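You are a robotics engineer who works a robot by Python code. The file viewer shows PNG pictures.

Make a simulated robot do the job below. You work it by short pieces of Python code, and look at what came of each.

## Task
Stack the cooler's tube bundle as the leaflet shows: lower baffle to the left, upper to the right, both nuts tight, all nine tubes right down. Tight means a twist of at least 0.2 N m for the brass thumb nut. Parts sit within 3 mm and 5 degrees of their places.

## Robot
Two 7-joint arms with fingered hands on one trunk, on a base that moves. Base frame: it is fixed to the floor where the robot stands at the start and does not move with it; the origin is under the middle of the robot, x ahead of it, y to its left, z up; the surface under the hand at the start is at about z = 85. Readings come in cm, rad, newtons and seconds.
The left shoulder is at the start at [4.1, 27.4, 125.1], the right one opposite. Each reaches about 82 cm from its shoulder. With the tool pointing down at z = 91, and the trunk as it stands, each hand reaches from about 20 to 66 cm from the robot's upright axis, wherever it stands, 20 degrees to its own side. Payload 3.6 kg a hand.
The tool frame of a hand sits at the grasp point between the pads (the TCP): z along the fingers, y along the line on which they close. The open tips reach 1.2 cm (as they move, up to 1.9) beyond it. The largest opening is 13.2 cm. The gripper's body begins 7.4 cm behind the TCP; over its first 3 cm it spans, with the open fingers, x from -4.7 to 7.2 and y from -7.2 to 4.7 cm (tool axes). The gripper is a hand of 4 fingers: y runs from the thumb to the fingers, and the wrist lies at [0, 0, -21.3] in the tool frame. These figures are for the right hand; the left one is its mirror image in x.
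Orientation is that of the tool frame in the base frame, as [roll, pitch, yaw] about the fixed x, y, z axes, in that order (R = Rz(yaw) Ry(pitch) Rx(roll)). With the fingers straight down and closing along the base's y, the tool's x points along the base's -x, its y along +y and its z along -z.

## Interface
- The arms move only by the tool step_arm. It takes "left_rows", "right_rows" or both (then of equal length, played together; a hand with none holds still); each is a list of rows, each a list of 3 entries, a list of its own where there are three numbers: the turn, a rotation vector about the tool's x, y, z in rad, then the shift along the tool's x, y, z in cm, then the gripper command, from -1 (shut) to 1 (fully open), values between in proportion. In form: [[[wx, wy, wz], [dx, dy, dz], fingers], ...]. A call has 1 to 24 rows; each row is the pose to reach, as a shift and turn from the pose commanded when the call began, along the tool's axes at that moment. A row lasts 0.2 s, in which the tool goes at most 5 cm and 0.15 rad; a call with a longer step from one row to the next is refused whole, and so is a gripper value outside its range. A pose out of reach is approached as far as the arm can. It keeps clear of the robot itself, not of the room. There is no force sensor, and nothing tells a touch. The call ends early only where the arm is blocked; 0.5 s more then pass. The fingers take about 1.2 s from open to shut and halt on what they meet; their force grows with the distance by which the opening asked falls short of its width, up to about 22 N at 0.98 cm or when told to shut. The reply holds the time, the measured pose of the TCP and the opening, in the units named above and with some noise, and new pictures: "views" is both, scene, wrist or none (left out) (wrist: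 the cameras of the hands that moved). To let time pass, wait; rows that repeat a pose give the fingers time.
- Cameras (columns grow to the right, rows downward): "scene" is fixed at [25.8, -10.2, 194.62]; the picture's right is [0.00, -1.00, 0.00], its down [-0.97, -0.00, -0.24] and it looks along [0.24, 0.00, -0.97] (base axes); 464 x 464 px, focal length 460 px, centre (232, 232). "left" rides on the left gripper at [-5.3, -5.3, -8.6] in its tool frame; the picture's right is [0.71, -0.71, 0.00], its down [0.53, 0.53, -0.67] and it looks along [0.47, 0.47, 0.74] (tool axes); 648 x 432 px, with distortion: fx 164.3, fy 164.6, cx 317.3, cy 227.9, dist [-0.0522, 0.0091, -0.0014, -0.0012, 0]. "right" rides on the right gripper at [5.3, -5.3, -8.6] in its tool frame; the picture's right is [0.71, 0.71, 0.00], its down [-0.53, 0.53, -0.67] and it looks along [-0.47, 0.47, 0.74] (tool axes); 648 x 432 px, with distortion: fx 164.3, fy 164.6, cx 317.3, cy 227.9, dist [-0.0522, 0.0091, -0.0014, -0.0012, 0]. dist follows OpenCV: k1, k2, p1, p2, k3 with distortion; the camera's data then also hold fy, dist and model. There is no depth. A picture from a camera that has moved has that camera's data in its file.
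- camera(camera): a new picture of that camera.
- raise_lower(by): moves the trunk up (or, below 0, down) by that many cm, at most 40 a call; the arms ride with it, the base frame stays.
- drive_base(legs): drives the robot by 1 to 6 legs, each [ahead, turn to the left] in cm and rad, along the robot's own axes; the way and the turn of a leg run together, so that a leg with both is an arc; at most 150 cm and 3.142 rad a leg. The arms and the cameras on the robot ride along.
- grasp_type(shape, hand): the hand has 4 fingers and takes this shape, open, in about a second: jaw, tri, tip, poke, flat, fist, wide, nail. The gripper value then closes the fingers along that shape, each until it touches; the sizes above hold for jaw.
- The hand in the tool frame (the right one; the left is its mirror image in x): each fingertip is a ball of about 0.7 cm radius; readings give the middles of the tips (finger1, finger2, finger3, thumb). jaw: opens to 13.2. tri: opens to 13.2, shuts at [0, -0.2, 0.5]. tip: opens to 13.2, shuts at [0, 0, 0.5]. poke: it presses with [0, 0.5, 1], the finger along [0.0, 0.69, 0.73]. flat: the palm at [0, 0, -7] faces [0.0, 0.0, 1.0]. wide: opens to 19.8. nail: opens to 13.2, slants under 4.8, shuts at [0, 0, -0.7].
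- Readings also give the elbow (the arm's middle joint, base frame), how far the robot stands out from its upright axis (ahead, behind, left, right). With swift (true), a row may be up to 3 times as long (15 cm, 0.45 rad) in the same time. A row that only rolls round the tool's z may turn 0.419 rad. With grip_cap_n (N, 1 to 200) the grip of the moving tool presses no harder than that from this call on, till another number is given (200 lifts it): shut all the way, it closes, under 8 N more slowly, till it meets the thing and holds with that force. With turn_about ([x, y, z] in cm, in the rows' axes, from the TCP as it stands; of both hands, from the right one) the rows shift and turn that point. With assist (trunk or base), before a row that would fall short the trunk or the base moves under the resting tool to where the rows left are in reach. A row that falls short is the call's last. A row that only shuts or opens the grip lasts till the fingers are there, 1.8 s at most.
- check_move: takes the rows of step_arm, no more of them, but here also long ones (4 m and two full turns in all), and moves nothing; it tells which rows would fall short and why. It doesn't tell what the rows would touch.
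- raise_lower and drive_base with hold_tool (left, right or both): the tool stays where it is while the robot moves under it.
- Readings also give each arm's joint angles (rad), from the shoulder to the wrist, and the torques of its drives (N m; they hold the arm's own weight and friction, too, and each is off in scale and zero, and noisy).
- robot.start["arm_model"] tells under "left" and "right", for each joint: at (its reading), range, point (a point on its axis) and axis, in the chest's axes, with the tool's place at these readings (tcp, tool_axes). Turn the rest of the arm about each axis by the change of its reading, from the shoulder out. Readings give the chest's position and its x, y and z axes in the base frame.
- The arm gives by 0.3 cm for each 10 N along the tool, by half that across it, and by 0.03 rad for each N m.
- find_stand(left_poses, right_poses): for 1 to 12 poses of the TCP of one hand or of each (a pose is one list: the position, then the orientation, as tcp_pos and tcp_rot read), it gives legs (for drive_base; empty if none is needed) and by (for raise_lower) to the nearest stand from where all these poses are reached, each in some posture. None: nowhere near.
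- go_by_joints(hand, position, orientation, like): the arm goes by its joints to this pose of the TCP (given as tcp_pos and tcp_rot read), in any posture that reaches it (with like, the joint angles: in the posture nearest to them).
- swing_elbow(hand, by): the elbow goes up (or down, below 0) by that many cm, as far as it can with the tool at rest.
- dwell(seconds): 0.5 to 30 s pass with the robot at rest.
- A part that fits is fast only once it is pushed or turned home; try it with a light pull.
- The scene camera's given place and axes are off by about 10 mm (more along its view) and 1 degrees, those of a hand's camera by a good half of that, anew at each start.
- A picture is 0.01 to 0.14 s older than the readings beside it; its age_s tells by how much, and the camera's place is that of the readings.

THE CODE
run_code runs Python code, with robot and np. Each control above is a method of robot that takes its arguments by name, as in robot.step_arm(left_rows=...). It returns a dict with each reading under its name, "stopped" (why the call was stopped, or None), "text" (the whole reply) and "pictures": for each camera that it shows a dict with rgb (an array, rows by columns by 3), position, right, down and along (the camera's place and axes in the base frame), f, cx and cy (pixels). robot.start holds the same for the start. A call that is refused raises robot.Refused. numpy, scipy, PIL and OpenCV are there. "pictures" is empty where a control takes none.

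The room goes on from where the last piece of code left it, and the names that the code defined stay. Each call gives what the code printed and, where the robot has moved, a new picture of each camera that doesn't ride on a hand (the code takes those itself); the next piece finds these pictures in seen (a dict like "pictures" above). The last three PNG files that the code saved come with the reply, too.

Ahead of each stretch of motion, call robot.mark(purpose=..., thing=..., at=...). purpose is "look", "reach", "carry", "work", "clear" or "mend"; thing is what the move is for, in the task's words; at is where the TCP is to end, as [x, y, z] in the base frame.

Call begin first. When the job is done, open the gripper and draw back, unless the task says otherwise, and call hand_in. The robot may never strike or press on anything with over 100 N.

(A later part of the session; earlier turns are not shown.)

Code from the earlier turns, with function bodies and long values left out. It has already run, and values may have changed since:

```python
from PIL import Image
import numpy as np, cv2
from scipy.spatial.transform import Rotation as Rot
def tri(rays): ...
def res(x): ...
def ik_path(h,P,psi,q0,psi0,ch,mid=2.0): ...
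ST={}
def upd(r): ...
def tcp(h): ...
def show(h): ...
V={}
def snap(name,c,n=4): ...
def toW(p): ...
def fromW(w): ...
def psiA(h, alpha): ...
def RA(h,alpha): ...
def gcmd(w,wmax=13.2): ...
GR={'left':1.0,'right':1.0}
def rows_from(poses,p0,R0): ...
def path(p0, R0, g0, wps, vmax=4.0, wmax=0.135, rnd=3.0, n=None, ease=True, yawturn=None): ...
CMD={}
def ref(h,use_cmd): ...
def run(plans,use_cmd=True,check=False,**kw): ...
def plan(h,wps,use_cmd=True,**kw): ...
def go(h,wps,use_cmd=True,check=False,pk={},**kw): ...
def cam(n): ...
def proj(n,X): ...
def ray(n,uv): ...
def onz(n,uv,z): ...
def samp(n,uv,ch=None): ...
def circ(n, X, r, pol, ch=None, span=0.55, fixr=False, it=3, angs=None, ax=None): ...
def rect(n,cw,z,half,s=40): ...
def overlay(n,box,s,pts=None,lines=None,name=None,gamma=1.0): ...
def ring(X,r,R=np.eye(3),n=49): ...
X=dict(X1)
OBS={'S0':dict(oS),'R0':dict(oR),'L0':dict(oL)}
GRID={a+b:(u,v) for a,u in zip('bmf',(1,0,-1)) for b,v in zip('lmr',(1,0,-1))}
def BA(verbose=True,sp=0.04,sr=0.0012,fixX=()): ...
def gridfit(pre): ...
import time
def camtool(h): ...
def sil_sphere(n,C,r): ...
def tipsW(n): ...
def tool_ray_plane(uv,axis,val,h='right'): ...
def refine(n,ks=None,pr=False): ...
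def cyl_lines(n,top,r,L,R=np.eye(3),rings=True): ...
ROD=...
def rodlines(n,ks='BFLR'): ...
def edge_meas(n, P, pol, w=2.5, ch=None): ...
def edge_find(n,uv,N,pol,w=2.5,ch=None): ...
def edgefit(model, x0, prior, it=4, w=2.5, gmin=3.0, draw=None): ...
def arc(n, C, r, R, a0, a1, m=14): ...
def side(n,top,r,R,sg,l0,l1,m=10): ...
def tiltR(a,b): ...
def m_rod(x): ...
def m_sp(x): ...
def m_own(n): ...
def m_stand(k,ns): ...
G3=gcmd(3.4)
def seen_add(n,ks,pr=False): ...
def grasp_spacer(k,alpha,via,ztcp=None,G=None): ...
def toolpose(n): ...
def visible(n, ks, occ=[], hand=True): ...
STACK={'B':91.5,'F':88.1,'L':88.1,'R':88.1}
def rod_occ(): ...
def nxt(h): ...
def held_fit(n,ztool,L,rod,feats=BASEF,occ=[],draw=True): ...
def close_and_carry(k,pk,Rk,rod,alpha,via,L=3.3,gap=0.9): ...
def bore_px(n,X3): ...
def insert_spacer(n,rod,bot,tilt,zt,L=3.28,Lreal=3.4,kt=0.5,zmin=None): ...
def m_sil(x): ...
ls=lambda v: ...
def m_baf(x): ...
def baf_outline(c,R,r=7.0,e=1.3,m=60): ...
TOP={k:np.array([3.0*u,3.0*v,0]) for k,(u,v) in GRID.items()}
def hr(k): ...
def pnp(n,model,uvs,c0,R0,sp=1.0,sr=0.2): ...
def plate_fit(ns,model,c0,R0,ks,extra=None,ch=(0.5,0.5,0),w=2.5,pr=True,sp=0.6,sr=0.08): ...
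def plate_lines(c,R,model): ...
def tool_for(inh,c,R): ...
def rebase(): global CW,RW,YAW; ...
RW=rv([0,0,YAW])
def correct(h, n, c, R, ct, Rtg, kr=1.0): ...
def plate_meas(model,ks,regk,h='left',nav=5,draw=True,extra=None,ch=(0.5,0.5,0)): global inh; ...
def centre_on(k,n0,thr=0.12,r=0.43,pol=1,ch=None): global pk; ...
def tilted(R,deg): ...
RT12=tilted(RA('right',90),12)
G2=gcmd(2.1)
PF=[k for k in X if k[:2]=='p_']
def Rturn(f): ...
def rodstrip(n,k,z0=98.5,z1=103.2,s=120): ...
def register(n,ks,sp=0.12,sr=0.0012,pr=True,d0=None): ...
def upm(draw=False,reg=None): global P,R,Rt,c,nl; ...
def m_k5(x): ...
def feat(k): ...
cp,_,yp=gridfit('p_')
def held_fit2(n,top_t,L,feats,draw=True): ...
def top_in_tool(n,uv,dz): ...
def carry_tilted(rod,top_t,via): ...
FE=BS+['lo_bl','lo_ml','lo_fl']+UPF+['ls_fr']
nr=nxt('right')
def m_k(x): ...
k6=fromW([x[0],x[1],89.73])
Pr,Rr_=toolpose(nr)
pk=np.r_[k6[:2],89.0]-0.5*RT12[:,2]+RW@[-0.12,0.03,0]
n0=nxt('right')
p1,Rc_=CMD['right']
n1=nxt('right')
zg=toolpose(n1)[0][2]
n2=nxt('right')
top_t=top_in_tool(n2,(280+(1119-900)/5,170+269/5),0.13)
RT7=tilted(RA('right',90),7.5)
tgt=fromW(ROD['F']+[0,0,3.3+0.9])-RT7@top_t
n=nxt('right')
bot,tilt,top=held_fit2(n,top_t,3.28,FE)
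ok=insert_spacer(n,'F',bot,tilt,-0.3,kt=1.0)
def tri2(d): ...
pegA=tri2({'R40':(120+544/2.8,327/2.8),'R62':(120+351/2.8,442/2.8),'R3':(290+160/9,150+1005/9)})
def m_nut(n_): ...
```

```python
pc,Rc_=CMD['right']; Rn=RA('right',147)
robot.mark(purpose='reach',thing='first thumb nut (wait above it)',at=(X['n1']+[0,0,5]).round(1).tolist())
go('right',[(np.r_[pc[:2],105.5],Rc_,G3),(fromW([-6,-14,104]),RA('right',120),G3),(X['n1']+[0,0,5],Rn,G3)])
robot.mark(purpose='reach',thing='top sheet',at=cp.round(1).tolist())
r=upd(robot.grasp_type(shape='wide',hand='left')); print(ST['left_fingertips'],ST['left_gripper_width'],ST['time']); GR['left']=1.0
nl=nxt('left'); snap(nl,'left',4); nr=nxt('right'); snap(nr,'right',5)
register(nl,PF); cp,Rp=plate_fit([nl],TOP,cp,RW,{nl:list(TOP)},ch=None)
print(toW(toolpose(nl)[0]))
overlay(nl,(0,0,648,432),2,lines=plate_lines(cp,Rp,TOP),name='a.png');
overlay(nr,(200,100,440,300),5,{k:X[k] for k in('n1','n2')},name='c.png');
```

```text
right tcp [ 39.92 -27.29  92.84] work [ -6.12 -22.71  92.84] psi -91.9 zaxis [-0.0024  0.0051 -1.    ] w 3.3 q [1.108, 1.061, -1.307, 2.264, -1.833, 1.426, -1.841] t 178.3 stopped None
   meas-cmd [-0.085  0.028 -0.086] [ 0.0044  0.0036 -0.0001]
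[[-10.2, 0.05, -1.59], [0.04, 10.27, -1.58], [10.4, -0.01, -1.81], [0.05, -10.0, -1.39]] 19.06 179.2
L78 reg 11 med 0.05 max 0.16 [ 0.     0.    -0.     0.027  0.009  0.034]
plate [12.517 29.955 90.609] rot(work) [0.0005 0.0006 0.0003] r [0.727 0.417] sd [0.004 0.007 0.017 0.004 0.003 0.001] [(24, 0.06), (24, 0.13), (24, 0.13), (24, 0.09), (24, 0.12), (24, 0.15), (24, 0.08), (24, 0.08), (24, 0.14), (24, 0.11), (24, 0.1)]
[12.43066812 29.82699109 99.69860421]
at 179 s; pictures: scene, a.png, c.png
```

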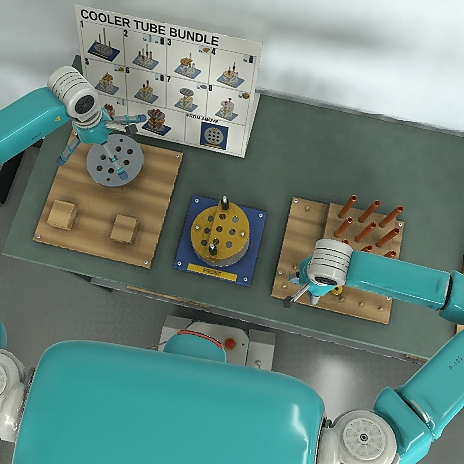

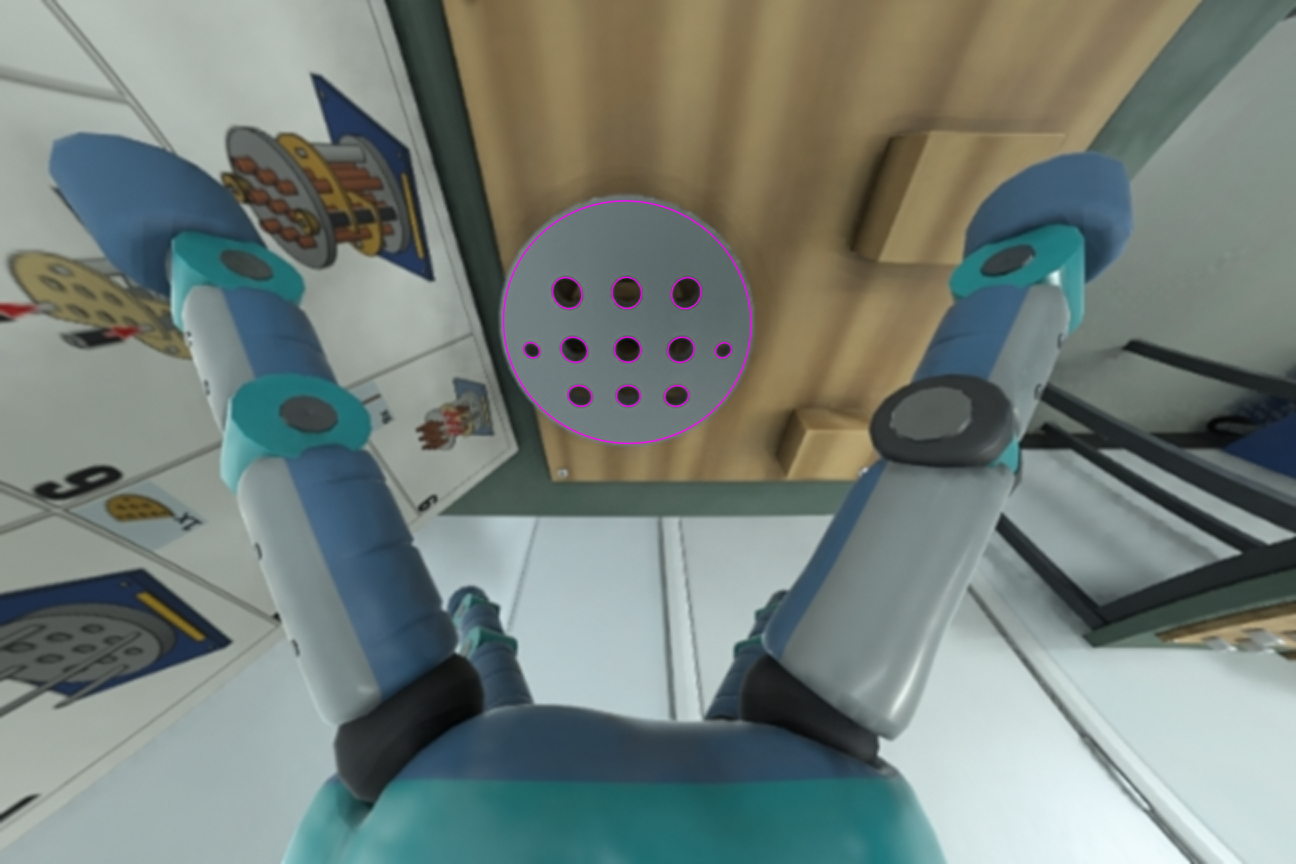

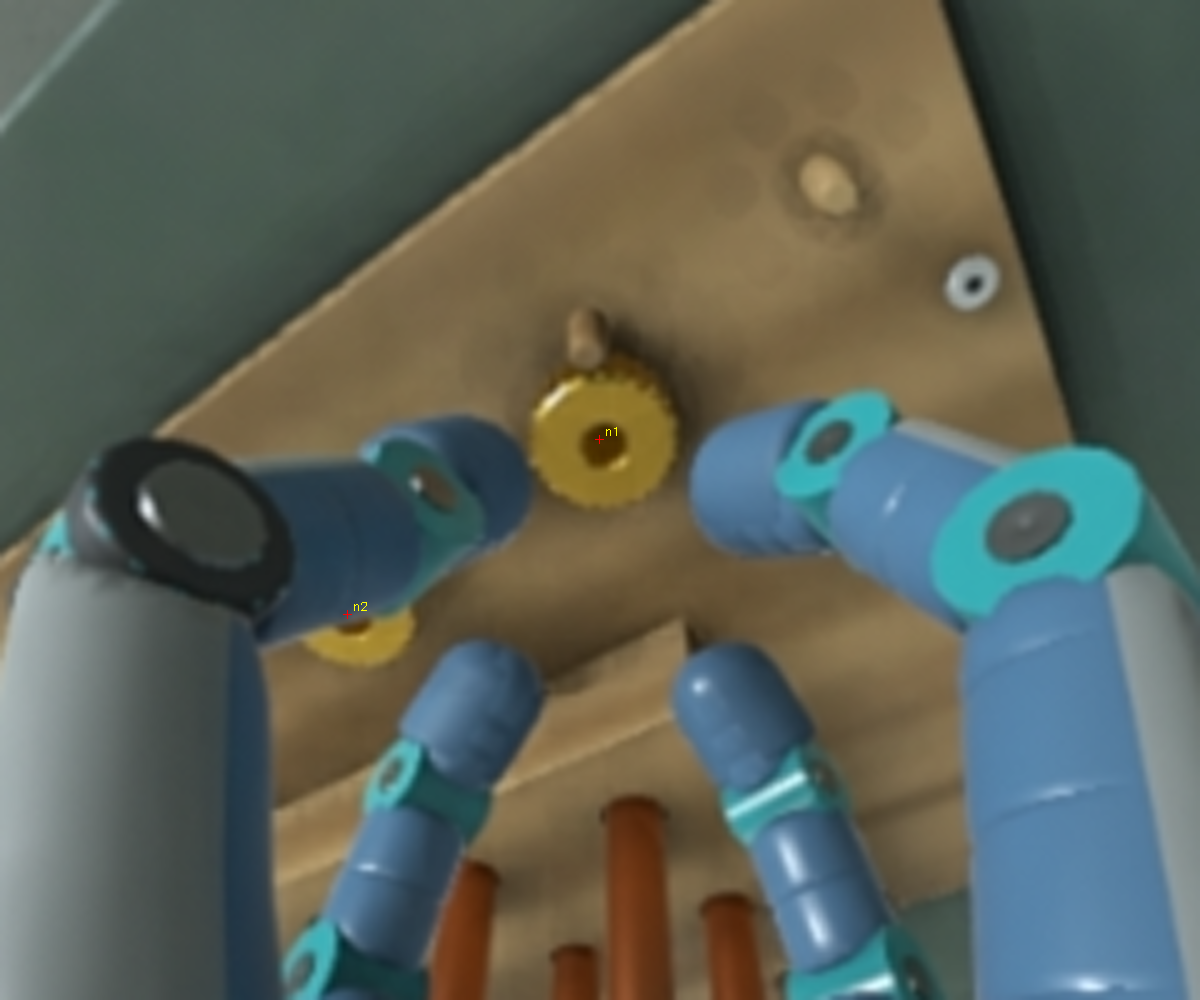

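```python
P,Rt=toolpose(nl); CMD['left']=(P,Rt); RT=RA('left',-90); GW=gcmd(15.6,19.8)
go('left',[(cp+[0,0,3.0],RT,GW,4)])
print(ST['left_fingertips'])
nl=nxt('left'); snap(nl,'left',3)
P,Rt=toolpose(nl); c,R=plate_fit([nl],TOP,cp,RW,{nl:list(GRID)},ch=None); print(toW(P)-toW(c))
overlay(nl,(0,0,648,432),2,lines=plate_lines(c,R,TOP)+[sil_sphere(nl,t,0.7) for t in tipsW(nl)],name='a.png');
```

```text
left tcp [70.65 19.4  93.3 ] work [12.47 30.01 93.3 ] psi -58.6 zaxis [ 0.0021 -0.0023 -1.    ] w 15.9 q [1.326, 0.881, -1.429, 1.264, -1.532, 1.319, -1.789] t 181.1 stopped None
   meas-cmd [-0.048  0.051 -0.309] [-0.0017 -0.0025  0.0049]
[[-9.84, -0.02, -1.13], [0.0, 7.78, 0.09], [7.88, -0.07, 0.07], [-0.02, -7.97, 0.02]]
plate [12.507 29.879 90.508] rot(work) [-0.0009 -0.0028  0.0009] r [0.737 0.45 ] sd [0.003 0.007 0.011 0.002 0.002 0.001] [(24, 0.15), (24, 0.1), (24, 0.11), (24, 0.1), (24, 0.09), (24, 0.1), (24, 0.11), (24, 0.08), (24, 0.16)]
[-0.07417258  0.06674477  2.82130616]
at 181 s; pictures: scene, a.png
```

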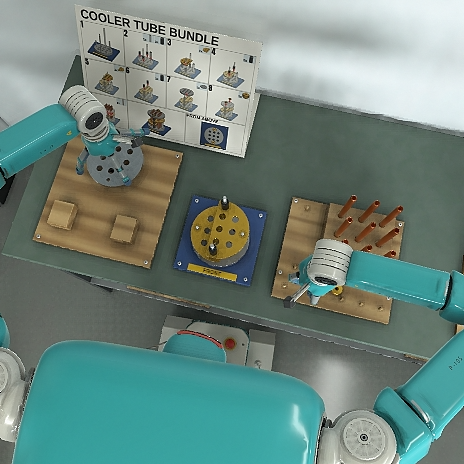

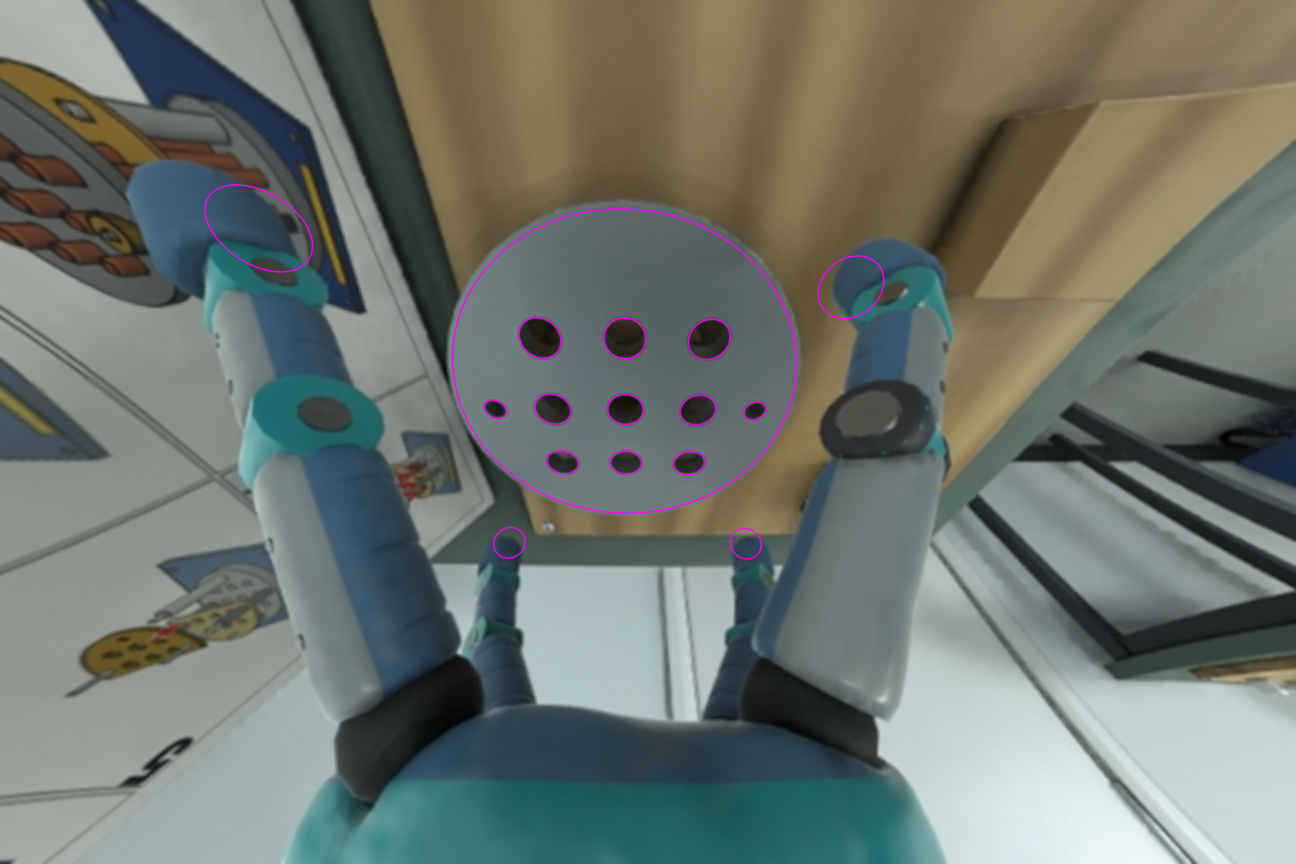

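```python
pts=[tri2({'L78':(432/2,280/2),nl:(363/2,312/2),'S0':(70+660/7,950/7)}),tri2({'L78':(517/2,451/2),nl:(494/2,503/2),'S0':(70+135/7,862/7)}),
     tri2({'L78':(282/2,368/2),nl:(107/2,457/2),'S0':(70+575/7,726/7)}),tri2({'L78':(313/2,74/2),'S0':(70+708/7,900/7)})]
for p in pts: print(toW(p).round(2))
print([toW(t).round(2) for t in tipsW(nl)])
time.sleep(1); n_=nxt('left'); snap(n_,'left',2)
print(np.abs(V[n_]['rgb'].astype(float)-V[nl]['rgb']).mean())
s_=snap('S4','scene',6); Image.fromarray(np.hstack([cv2.resize(V[m]['rgb'][0:200,50:280],None,fx=3,fy=3,interpolation=cv2.INTER_CUBIC) for m in('S0','S4')])).save('a.png')
```

```text
[23.9  25.01 86.92]
[22.66 41.43 85.98]
[26.43 26.44 95.96]
[24.55 19.03 89.46]
[array([19.44, 23.07, 94.46]), array([17.94, 35.53, 93.21]), array([ 6.82, 35.5 , 93.21]), array([ 6.88, 24.33, 93.28])]
5.11219945511355
at 181 s; pictures: a.png
```

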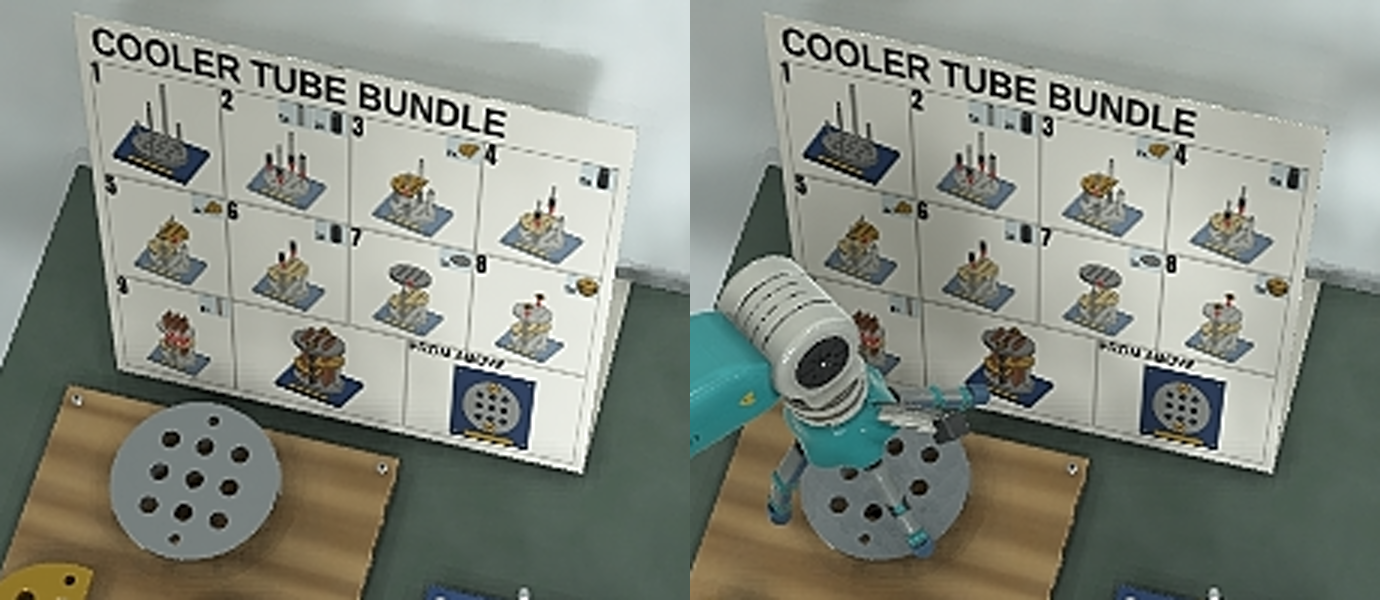

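```python
import inspect
from PIL import Image
show('left'); show('right')
print(ST['left_fingertips'])
print({k:np.round(v,2) for k,v in TOP.items()})
print('cp',cp, toW(cp) if np.linalg.norm(cp[:2])>50 else None)
r=robot.camera(camera='scene'); Image.fromarray(r['pictures']['scene']['rgb']).resize((928,928),Image.LANCZOS).save('s.png')
r=robot.camera(camera='left'); Image.fromarray(r['pictures']['left']['rgb']).resize((1296,864),Image.LANCZOS).save('l.png')
print(nl,nr)
import dis
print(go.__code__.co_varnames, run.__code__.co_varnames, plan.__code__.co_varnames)
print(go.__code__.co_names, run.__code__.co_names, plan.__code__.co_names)
```

```text
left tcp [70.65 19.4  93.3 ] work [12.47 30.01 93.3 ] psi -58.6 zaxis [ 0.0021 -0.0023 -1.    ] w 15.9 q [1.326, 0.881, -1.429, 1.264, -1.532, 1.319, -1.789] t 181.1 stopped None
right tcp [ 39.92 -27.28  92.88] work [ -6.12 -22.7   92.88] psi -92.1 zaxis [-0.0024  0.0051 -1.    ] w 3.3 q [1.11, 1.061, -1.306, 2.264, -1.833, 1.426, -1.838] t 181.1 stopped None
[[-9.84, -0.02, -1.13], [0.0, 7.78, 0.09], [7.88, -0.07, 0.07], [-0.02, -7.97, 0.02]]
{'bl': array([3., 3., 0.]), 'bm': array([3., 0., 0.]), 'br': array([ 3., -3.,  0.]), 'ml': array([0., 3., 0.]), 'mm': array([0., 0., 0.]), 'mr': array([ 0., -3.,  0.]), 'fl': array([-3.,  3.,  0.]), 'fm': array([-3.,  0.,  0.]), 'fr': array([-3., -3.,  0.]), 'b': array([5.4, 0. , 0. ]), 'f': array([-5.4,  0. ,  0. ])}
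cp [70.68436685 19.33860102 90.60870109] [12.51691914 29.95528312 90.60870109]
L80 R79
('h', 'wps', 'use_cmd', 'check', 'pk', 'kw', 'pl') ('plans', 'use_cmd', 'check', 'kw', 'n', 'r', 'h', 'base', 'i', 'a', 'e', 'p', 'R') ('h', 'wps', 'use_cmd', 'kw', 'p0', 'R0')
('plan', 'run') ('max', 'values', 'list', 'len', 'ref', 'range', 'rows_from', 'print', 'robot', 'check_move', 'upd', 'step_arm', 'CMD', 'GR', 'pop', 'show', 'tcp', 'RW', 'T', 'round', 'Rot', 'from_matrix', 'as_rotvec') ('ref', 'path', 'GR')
at 181 s; pictures: s.png, l.png
```

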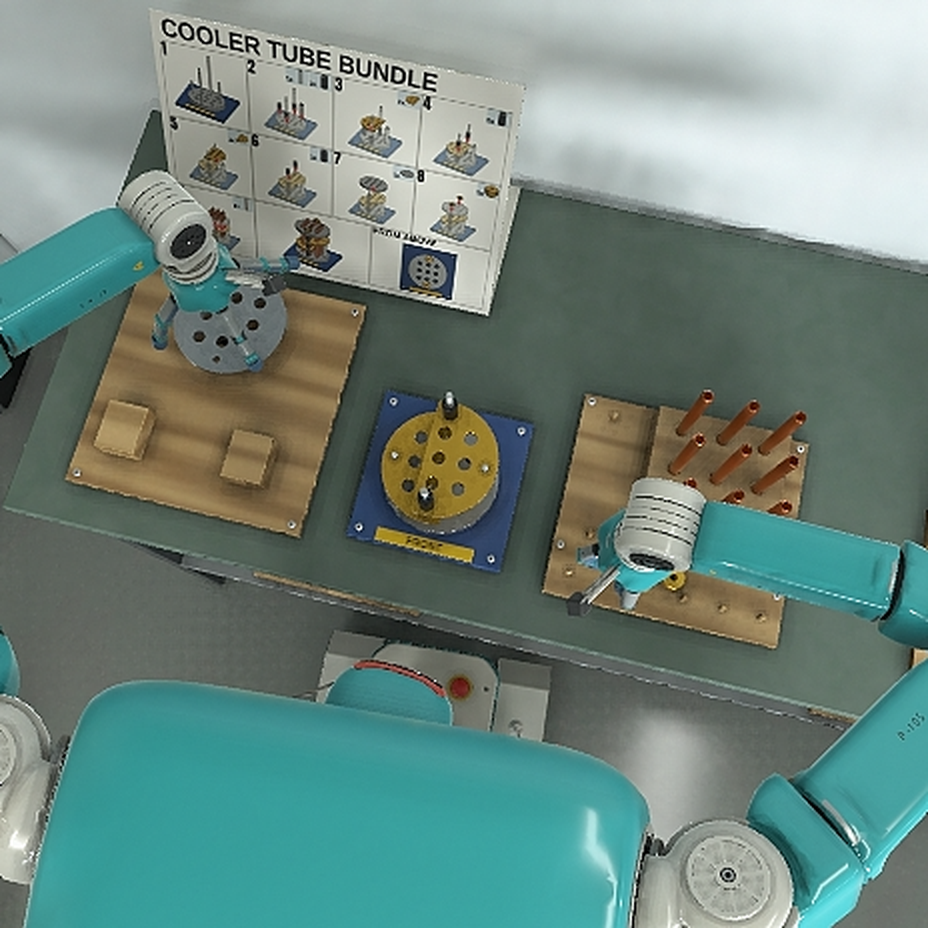

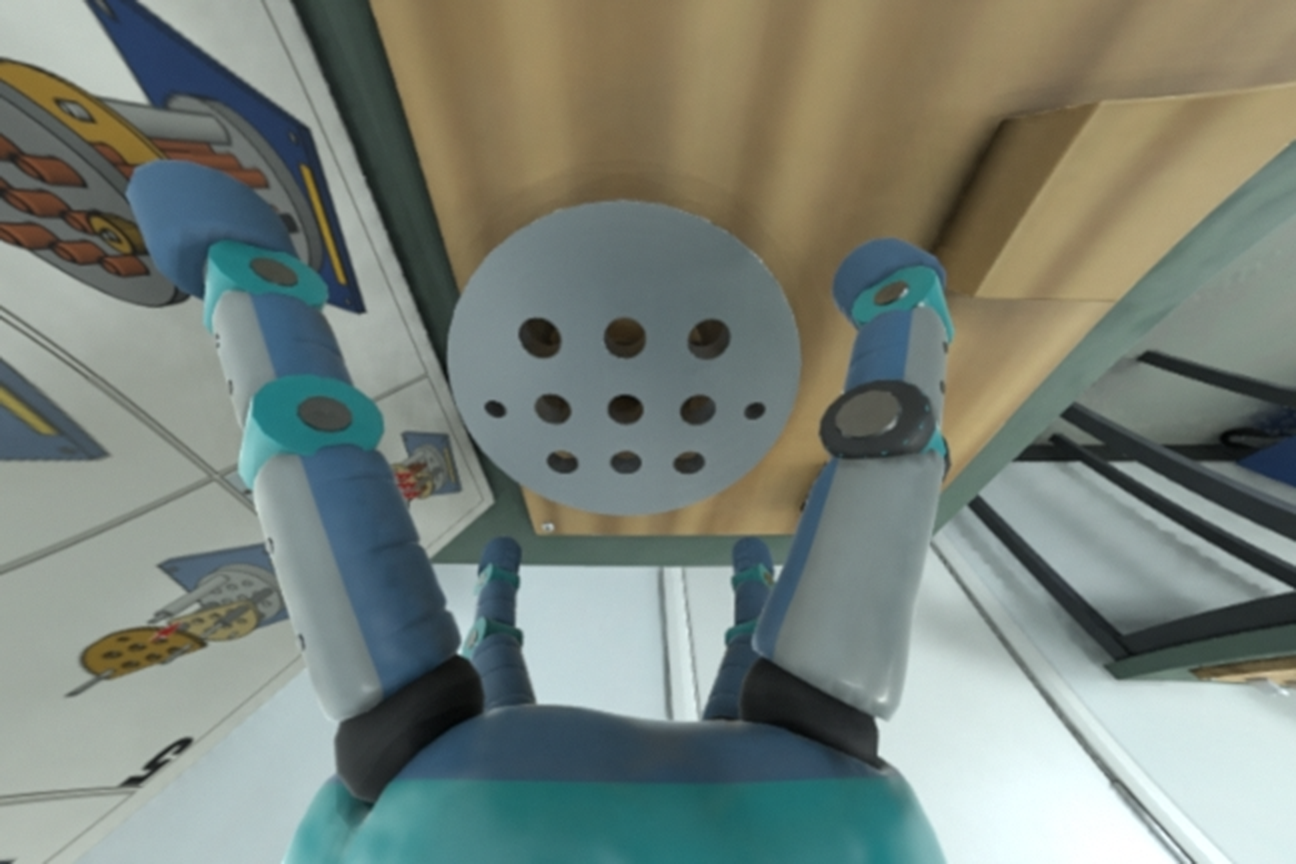

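```python
pc,Rc_=CMD['left']
pg=pc+RW@np.array([0.06,-0.06,-3.22])
robot.mark(purpose='reach',thing='top sheet',at=pg.round(1).tolist())
go('left',[(pg,Rc_,gcmd(17.0,19.8),4)],grip_cap_n=22)
print(ST['left_fingertips'])
n=nxt('left'); snap(n,'left',4); nl=n
Image.fromarray(robot.camera(camera='left')['pictures']['left']['rgb']).resize((1296,864),Image.LANCZOS).save('l.png')
P,Rt=toolpose(n); c,R=plate_fit([n],TOP,cp,RW,{n:list(TOP)}); print('sheet top rel TCP (work axes)',(RW.T@(c-P)).round(2))
```

```text
left tcp [70.71 19.31 90.34] work [12.55 29.93 90.34] psi -58.6 zaxis [ 0.0011 -0.0029 -1.    ] w 16.96 q [1.283, 0.838, -1.443, 1.21, -1.555, 1.272, -1.806] t 182.8 stopped None
   meas-cmd [-0.028  0.038 -0.049] [-0.0025 -0.0017  0.0049]
[[-9.22, 0.0, -0.73], [-0.01, 9.05, -0.65], [9.0, -0.01, -0.7], [0.03, -9.19, -0.82]]
plate [12.461 29.912 90.516] rot(work) [ 0.0004 -0.0022  0.    ] r [0.741 0.423] sd [0.002 0.005 0.005 0.001 0.001 0.001] [(24, 0.14), (24, 0.13), (24, 0.14), (24, 0.11), (24, 0.11), (24, 0.12), (24, 0.13), (24, 0.1), (24, 0.11), (24, 0.08), (24, 0.07)]
sheet top rel TCP (work axes) [-0.1   0.    0.36]
at 183 s; pictures: scene, l.png
```

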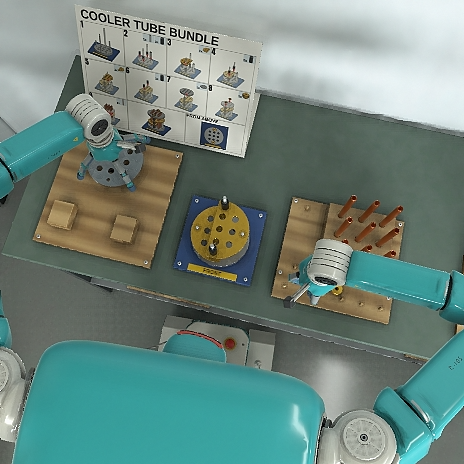

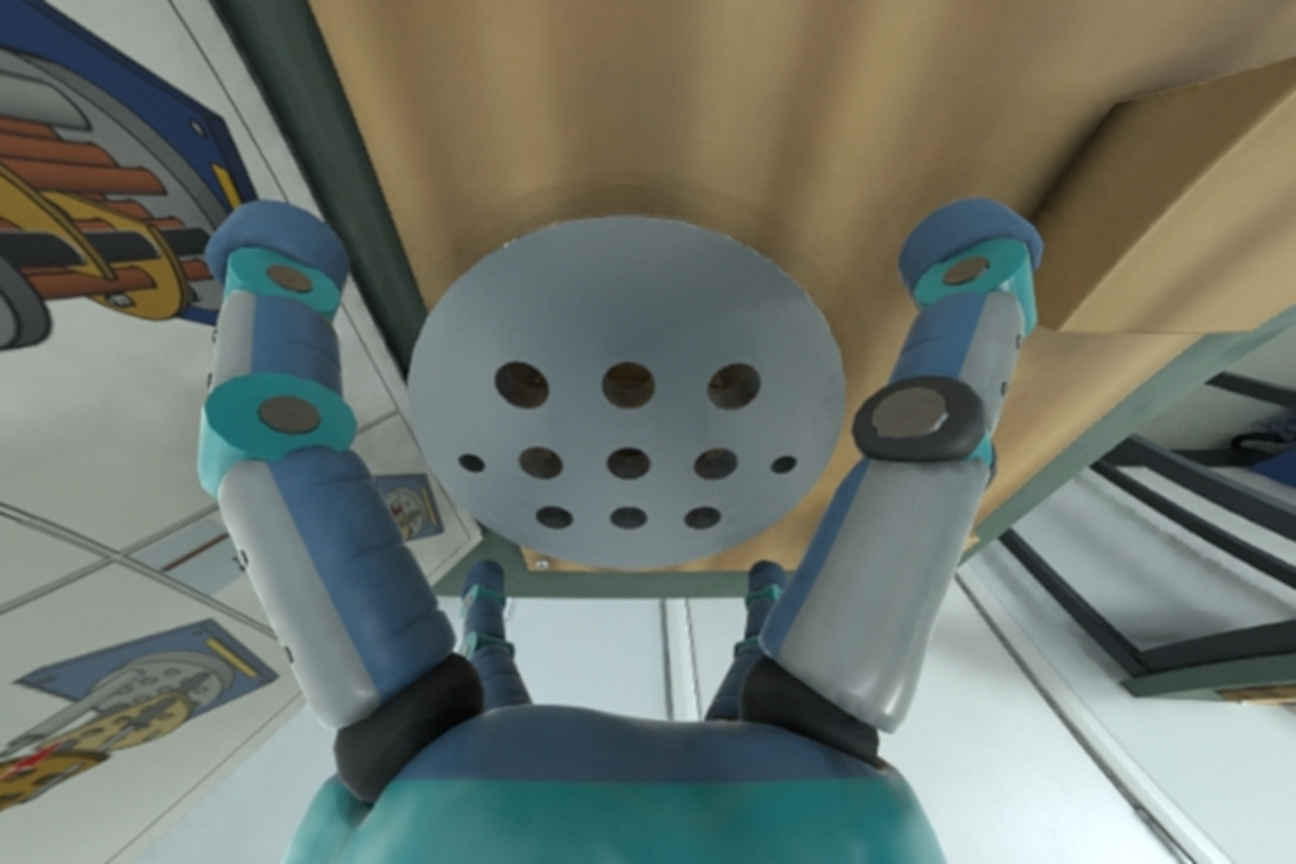

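```python
pc,Rc_=CMD['left']
run({'left':[(pc,Rc_,-1.0)]*3},grip_cap_n=22)
print(ST['left_fingertips'])
n=nxt('left'); snap(n,'left',4); nl=n
Image.fromarray(robot.camera(camera='left')['pictures']['left']['rgb']).resize((1296,864),Image.LANCZOS).save('l.png')
P,Rt=toolpose(n); c,R=plate_fit([n],TOP,cp,RW,{n:list(TOP)}); print('sheet top rel TCP (work axes)',(RW.T@(c-P)).round(2))
inh=(Rt.T@(c-P),Rt.T@R)
print(robot.camera(camera='left').get('left_fingertips'))
```

```text
left tcp [70.7  19.25 90.35] work [12.55 29.87 90.35] psi -58.5 zaxis [-0.0003 -0.0025 -1.    ] w 13.2 q [1.285, 0.84, -1.442, 1.211, -1.555, 1.274, -1.803] t 184.8 stopped None
   meas-cmd [-0.023 -0.022 -0.039] [-0.0025 -0.0003  0.0079]
[[-7.14, 0.0, 0.51], [-0.01, 7.42, 0.52], [7.58, -0.04, 0.46], [0.0, -7.4, 0.39]]
plate [12.491 29.875 90.508] rot(work) [ 0.     -0.0017  0.0007] r [0.741 0.421] sd [0.002 0.005 0.005 0.001 0.001 0.001] [(24, 0.12), (24, 0.11), (24, 0.14), (24, 0.12), (24, 0.1), (24, 0.14), (24, 0.13), (24, 0.08), (24, 0.12), (24, 0.09), (24, 0.07)]
sheet top rel TCP (work axes) [-0.1   0.07  0.21]
None
at 185 s; pictures: scene, l.png
```

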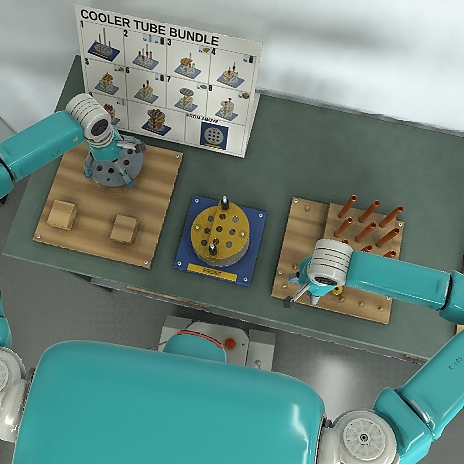

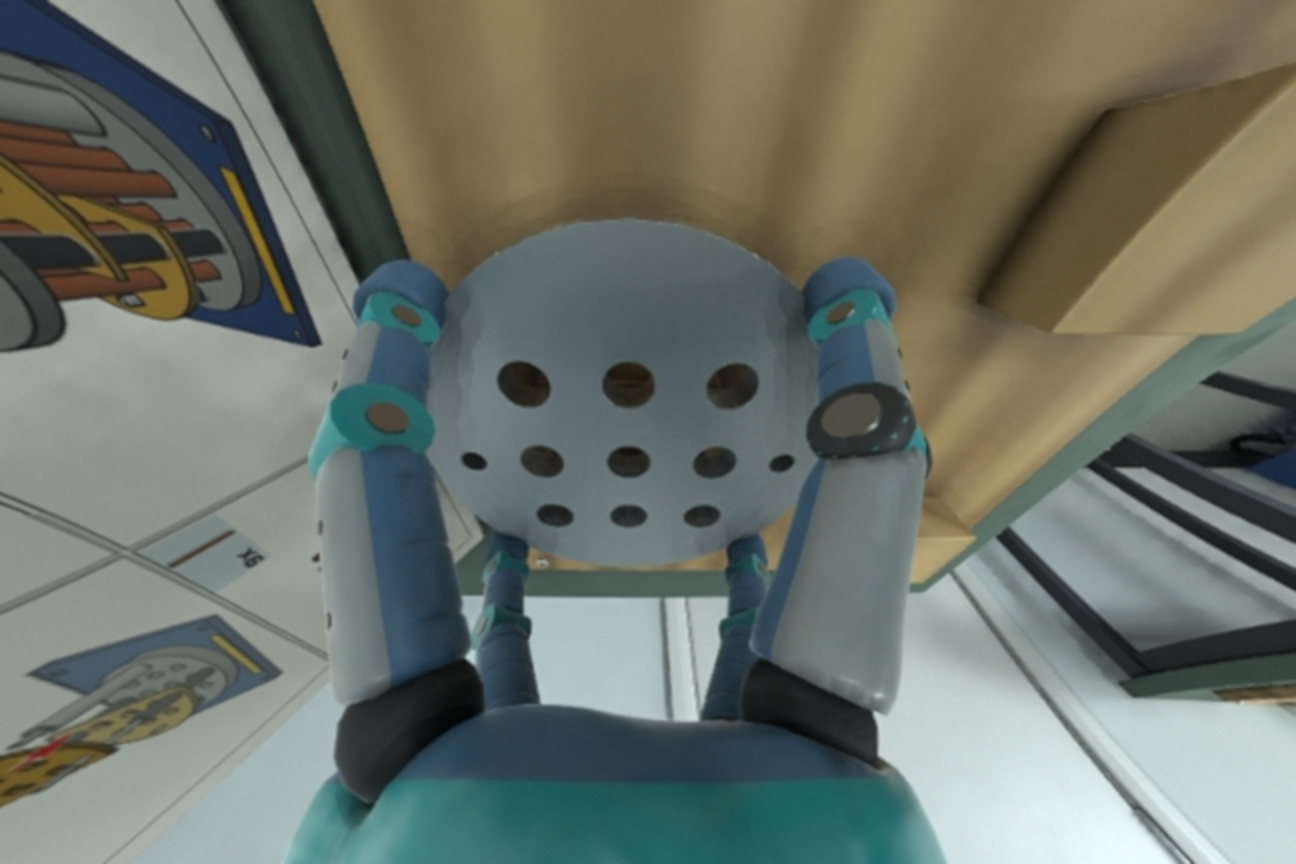

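```python
pc,Rc_=CMD['left']
robot.mark(purpose='carry',thing='top sheet',at=fromW(np.array([0,0,104.2])).round(1).tolist())
run({'left':[(pc+[0,0,dz],Rc_,-1.0) for dz in (0.3,0.9,1.8,2.9,4.0)]})
print(ST['left_fingertips'])
n=nxt('left'); snap(n,'left',4); nl=n
Image.fromarray(robot.camera(camera='left')['pictures']['left']['rgb']).resize((1296,864),Image.LANCZOS).save('l.png')
P,Rt=toolpose(n); c,R=plate_fit([n],TOP,P+Rt@inh[0],Rt@inh[1],{n:list(TOP)}); print('sheet top rel TCP (work axes)',(RW.T@(c-P)).round(2))
inh=(Rt.T@(c-P),Rt.T@R)
```

```text
left tcp [70.78 19.31 94.13] work [12.62 29.95 94.13] psi -58.6 zaxis [-0.0033  0.0004 -1.    ] w 13.13 q [1.337, 0.885, -1.421, 1.265, -1.525, 1.34, -1.789] t 186.2 stopped None
   meas-cmd [ 0.04   0.055 -0.259] [-0.0004  0.0032  0.0059]
[[-7.14, 0.0, 0.51], [-0.01, 7.42, 0.52], [7.58, -0.04, 0.46], [0.0, -7.4, 0.39]]
plate [12.469 30.104 94.229] rot(work) [-0.0036  0.0026 -0.0012] r [0.741 0.423] sd [0.003 0.005 0.006 0.001 0.001 0.001] [(24, 0.15), (24, 0.25), (24, 0.2), (24, 0.17), (24, 0.1), (24, 0.14), (24, 0.16), (21, 0.37), (20, 0.2), (24, 0.1), (24, 0.12)]
sheet top rel TCP (work axes) [-0.1   0.06  0.13]
at 186 s; pictures: scene, l.png
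```

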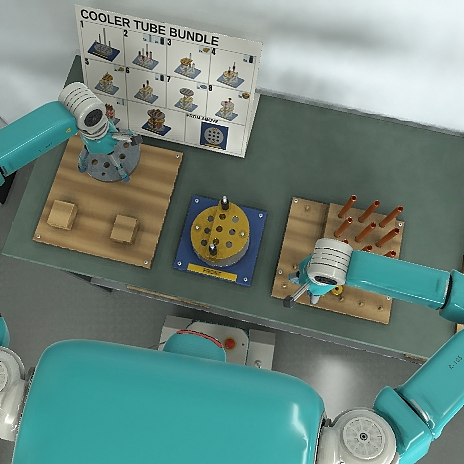

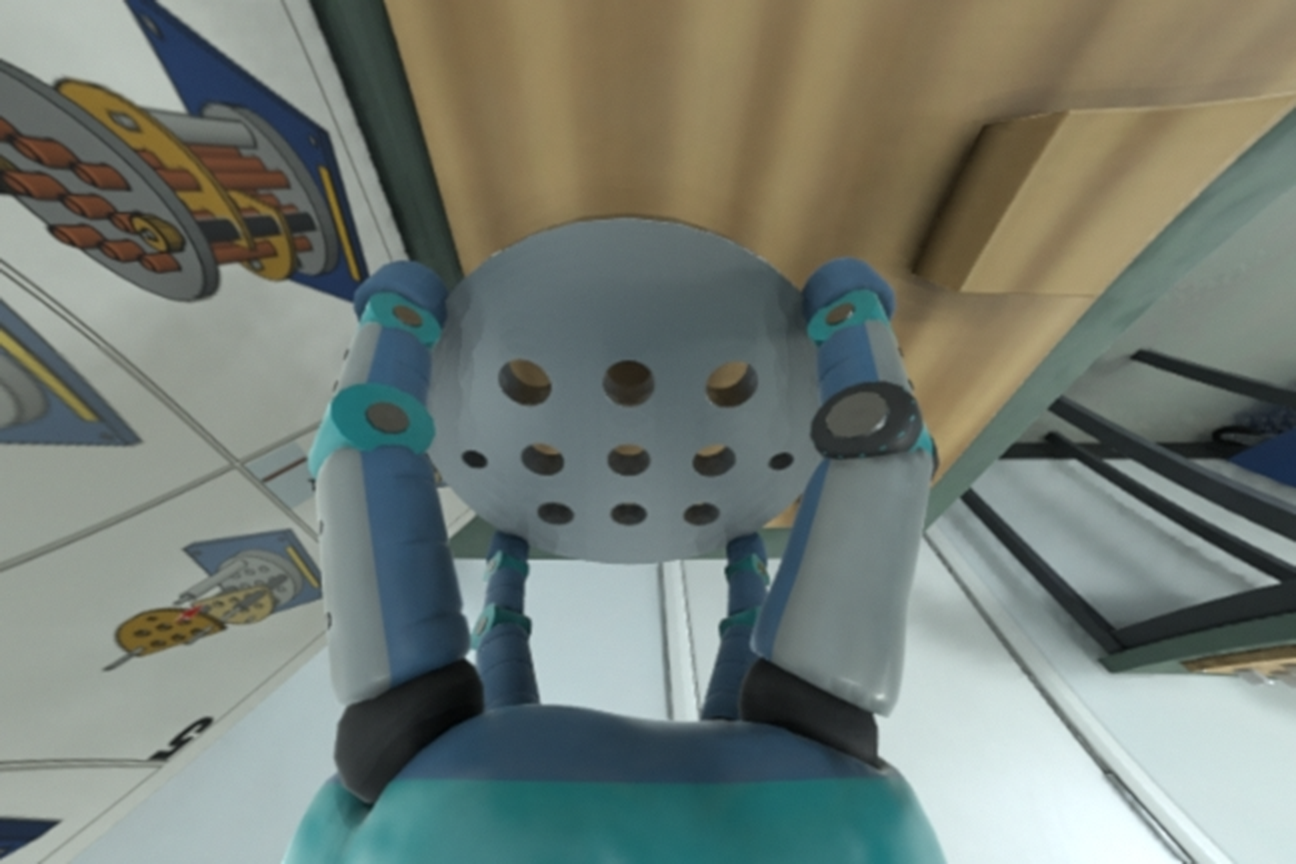

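```python
pc,Rc_=CMD['left']
ct=fromW(np.array([0,0,104.55]))
Pt,Rtt=tool_for(inh,ct,RW)
Pt=Pt+[0,0,0.22]
print(toW(Pt), Rot.from_matrix(Rtt@Rc_.T).as_rotvec())
wps=[(fromW(np.array([10.5,25,104.0])),Rc_,-1.0),(fromW(np.array([5,13,106.5])),Rtt,-1.0),(Pt+[0,0,1.6],Rtt,-1.0),(Pt,Rtt,-1.0,3)]
go('left',wps,pk=dict(vmax=3.0))
ks=visible
n=nxt('left'); snap(n,'left',4); nl=n
Image.fromarray(robot.camera(camera='left')['pictures']['left']['rgb']).resize((1296,864),Image.LANCZOS).save('l.png')
print(ST['left_fingertips'])
```

```text
[  0.0983817   -0.06212003 104.64313053] [-0.00096787  0.0019073   0.00841887]
left tcp [ 51.61  -6.88 104.49] work [  0.32  -0.08 104.49] psi -58.1 zaxis [-0.0024  0.0009 -1.    ] w 13.07 q [1.681, 0.466, -1.382, 1.618, -1.429, 1.47, -0.942] t 190.9 stopped None
   meas-cmd [ 0.217 -0.022 -0.153] [0.0017 0.0009 0.0055]
[[-7.14, 0.0, 0.51], [-0.06, 7.37, 0.46], [7.46, -0.02, 0.38], [0.0, -7.4, 0.39]]
at 191 s; pictures: scene, l.png
```

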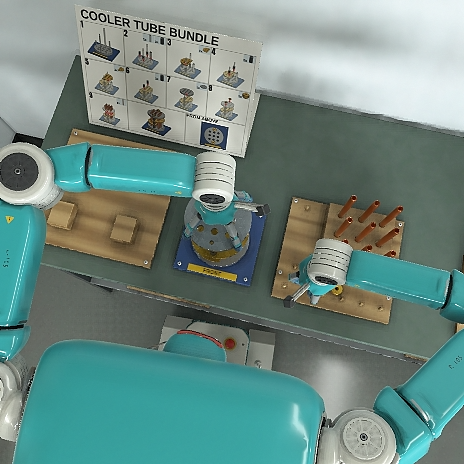

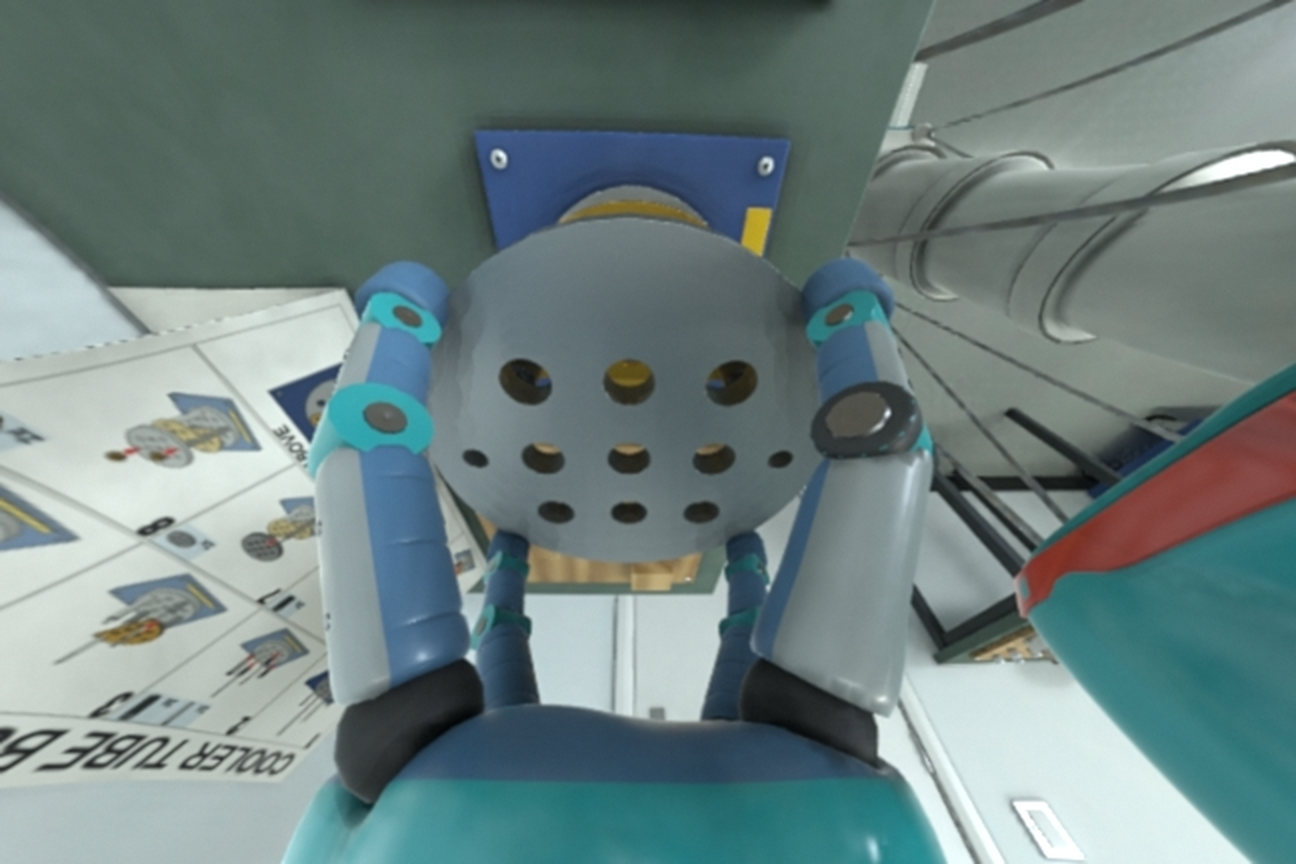

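```python
regk=['bs_fr','bs_br']
for k in ['ls_bl','ls_br','ls_fr','rs_fl','rs_bl','bs_fl','bs_bl']:
    print(k,toW(X[k]).round(2),proj(nl,X[k])[0].round(1))
for i in range(3):
    n,c,R=plate_meas(TOP,list(TOP),regk)
    print({k:(RW.T@(c+R@TOP[k])-RW.T@fromW(np.r_[TOP[k][:2],104.5])).round(3) for k in 'bf'})
nl=n
overlay(n,(200,40,440,310),4,pts=[X[k] for k in ['bs_fr','bs_br','ls_fr','ls_bl','ls_br']],lines=plate_lines(c,R,TOP)+[ring(fromW(np.array([0,0,95.96])),6.8,RW,80),ring(fromW(np.array([0,0,88.19])),6.8,RW,80)],name='a.png')
print({k:toW(v).round(3) for k,v in ROD.items()})
```

```text
ls_bl [18.86 43.81 86.5 ] [257.8 289.5]
ls_br [18.79 16.16 86.5 ] [229.1 227.5]
ls_fr [-9.81 16.16 86.5 ] [359.9 228.6]
rs_fl [ -4.53 -15.89  86.5 ] [365.6 -24.7]
rs_bl [ 14.08 -15.88  86.51] [162.8 -35.1]
bs_fl [-8.21  8.18 86.71] [359.6 197.5]
bs_bl [ 8.19  8.19 86.71] [271.  196.5]
L86 reg 2 med 0.14 max 0.16 [ 0.     0.     0.001 -0.008  0.024  0.028]
plate [  0.105   0.009 104.574] rot(work) [-0.0027 -0.0016  0.0052] r [0.741 0.424] sd [0.003 0.005 0.006 0.001 0.001 0.001] [(24, 0.17), (23, 0.31), (24, 0.18), (24, 0.29), (22, 0.34), (24, 0.19), (24, 0.17), (23, 0.31), (24, 0.15), (24, 0.13), (24, 0.11)]
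   in-hand change [-0.011  0.002 -0.075] [-0.0033 -0.0052 -0.0006] tool [  0.21  -0.05 104.52]
{'b': array([0.105, 0.037, 0.083]), 'f': array([ 0.105, -0.019,  0.066])}
L87 reg 2 med 0.14 max 0.15 [ 0.     0.     0.001 -0.008  0.024  0.027]
plate [  0.105   0.009 104.574] rot(work) [-0.003  -0.0019  0.0051] r [0.741 0.424] sd [0.003 0.005 0.006 0.001 0.001 0.001] [(24, 0.17), (22, 0.31), (24, 0.18), (24, 0.29), (22, 0.33), (24, 0.18), (24, 0.18), (23, 0.32), (24, 0.13), (24, 0.13), (24, 0.11)]
   in-hand change [-0.001  0.    -0.   ] [-0.0003 -0.0003 -0.0001] tool [  0.22  -0.05 104.52]
{'b': array([0.105, 0.036, 0.084]), 'f': array([ 0.105, -0.019,  0.064])}
L88 reg 2 med 0.14 max 0.16 [ 0.     0.     0.001 -0.01   0.024  0.028]
plate [  0.103   0.008 104.576] rot(work) [-0.0031 -0.0017  0.0051] r [0.741 0.424] sd [0.003 0.005 0.006 0.001 0.001 0.001] [(24, 0.17), (23, 0.31), (24, 0.18), (24, 0.28), (22, 0.33), (24, 0.18), (24, 0.17), (23, 0.32), (24, 0.12), (24, 0.13), (24, 0.13)]
   in-hand change [-0.    -0.001  0.001] [-0.0001  0.0001  0.    ] tool [  0.21  -0.05 104.52]
{'b': array([0.103, 0.035, 0.085]), 'f': array([ 0.103, -0.02 ,  0.066])}
Traceback (most recent call last):
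  File "code88", line 8, in <module>
    overlay(n,(200,40,440,310),4,pts=[X[k] for k in ['bs_fr','bs_br','ls_fr','ls_bl','ls_br']],lines=plate_lines(c,R,TOP)+[ring(fromW(np.array([0,0,95.96])),6.8,RW,80),ring(fromW(np.array([0,0,88.19])),6.8,RW,80)],name='a.png')
    ~~~~~~~^^^^^^^^^^^^^^^^^^^^^^^^^^^^^^^^^^^^^^^^^^^^^^^^^^^^^^^^^^^^^^^^^^^^^^^^^^^^^^^^^^^^^^^^^^^^^^^^^^^^^^^^^^^^^^^^^^^^^^^^^^^^^^^^^^^^^^^^^^^^^^^^^^^^^^^^^^^^^^^^^^^^^^^^^^^^^^^^^^^^^^^^^^^^^^^^^^^^^^^^^^^^^^^^^^^^^^^^
AttributeError: 'list' object has no attribute 'items'
at 191 s; pictures: a.png
```

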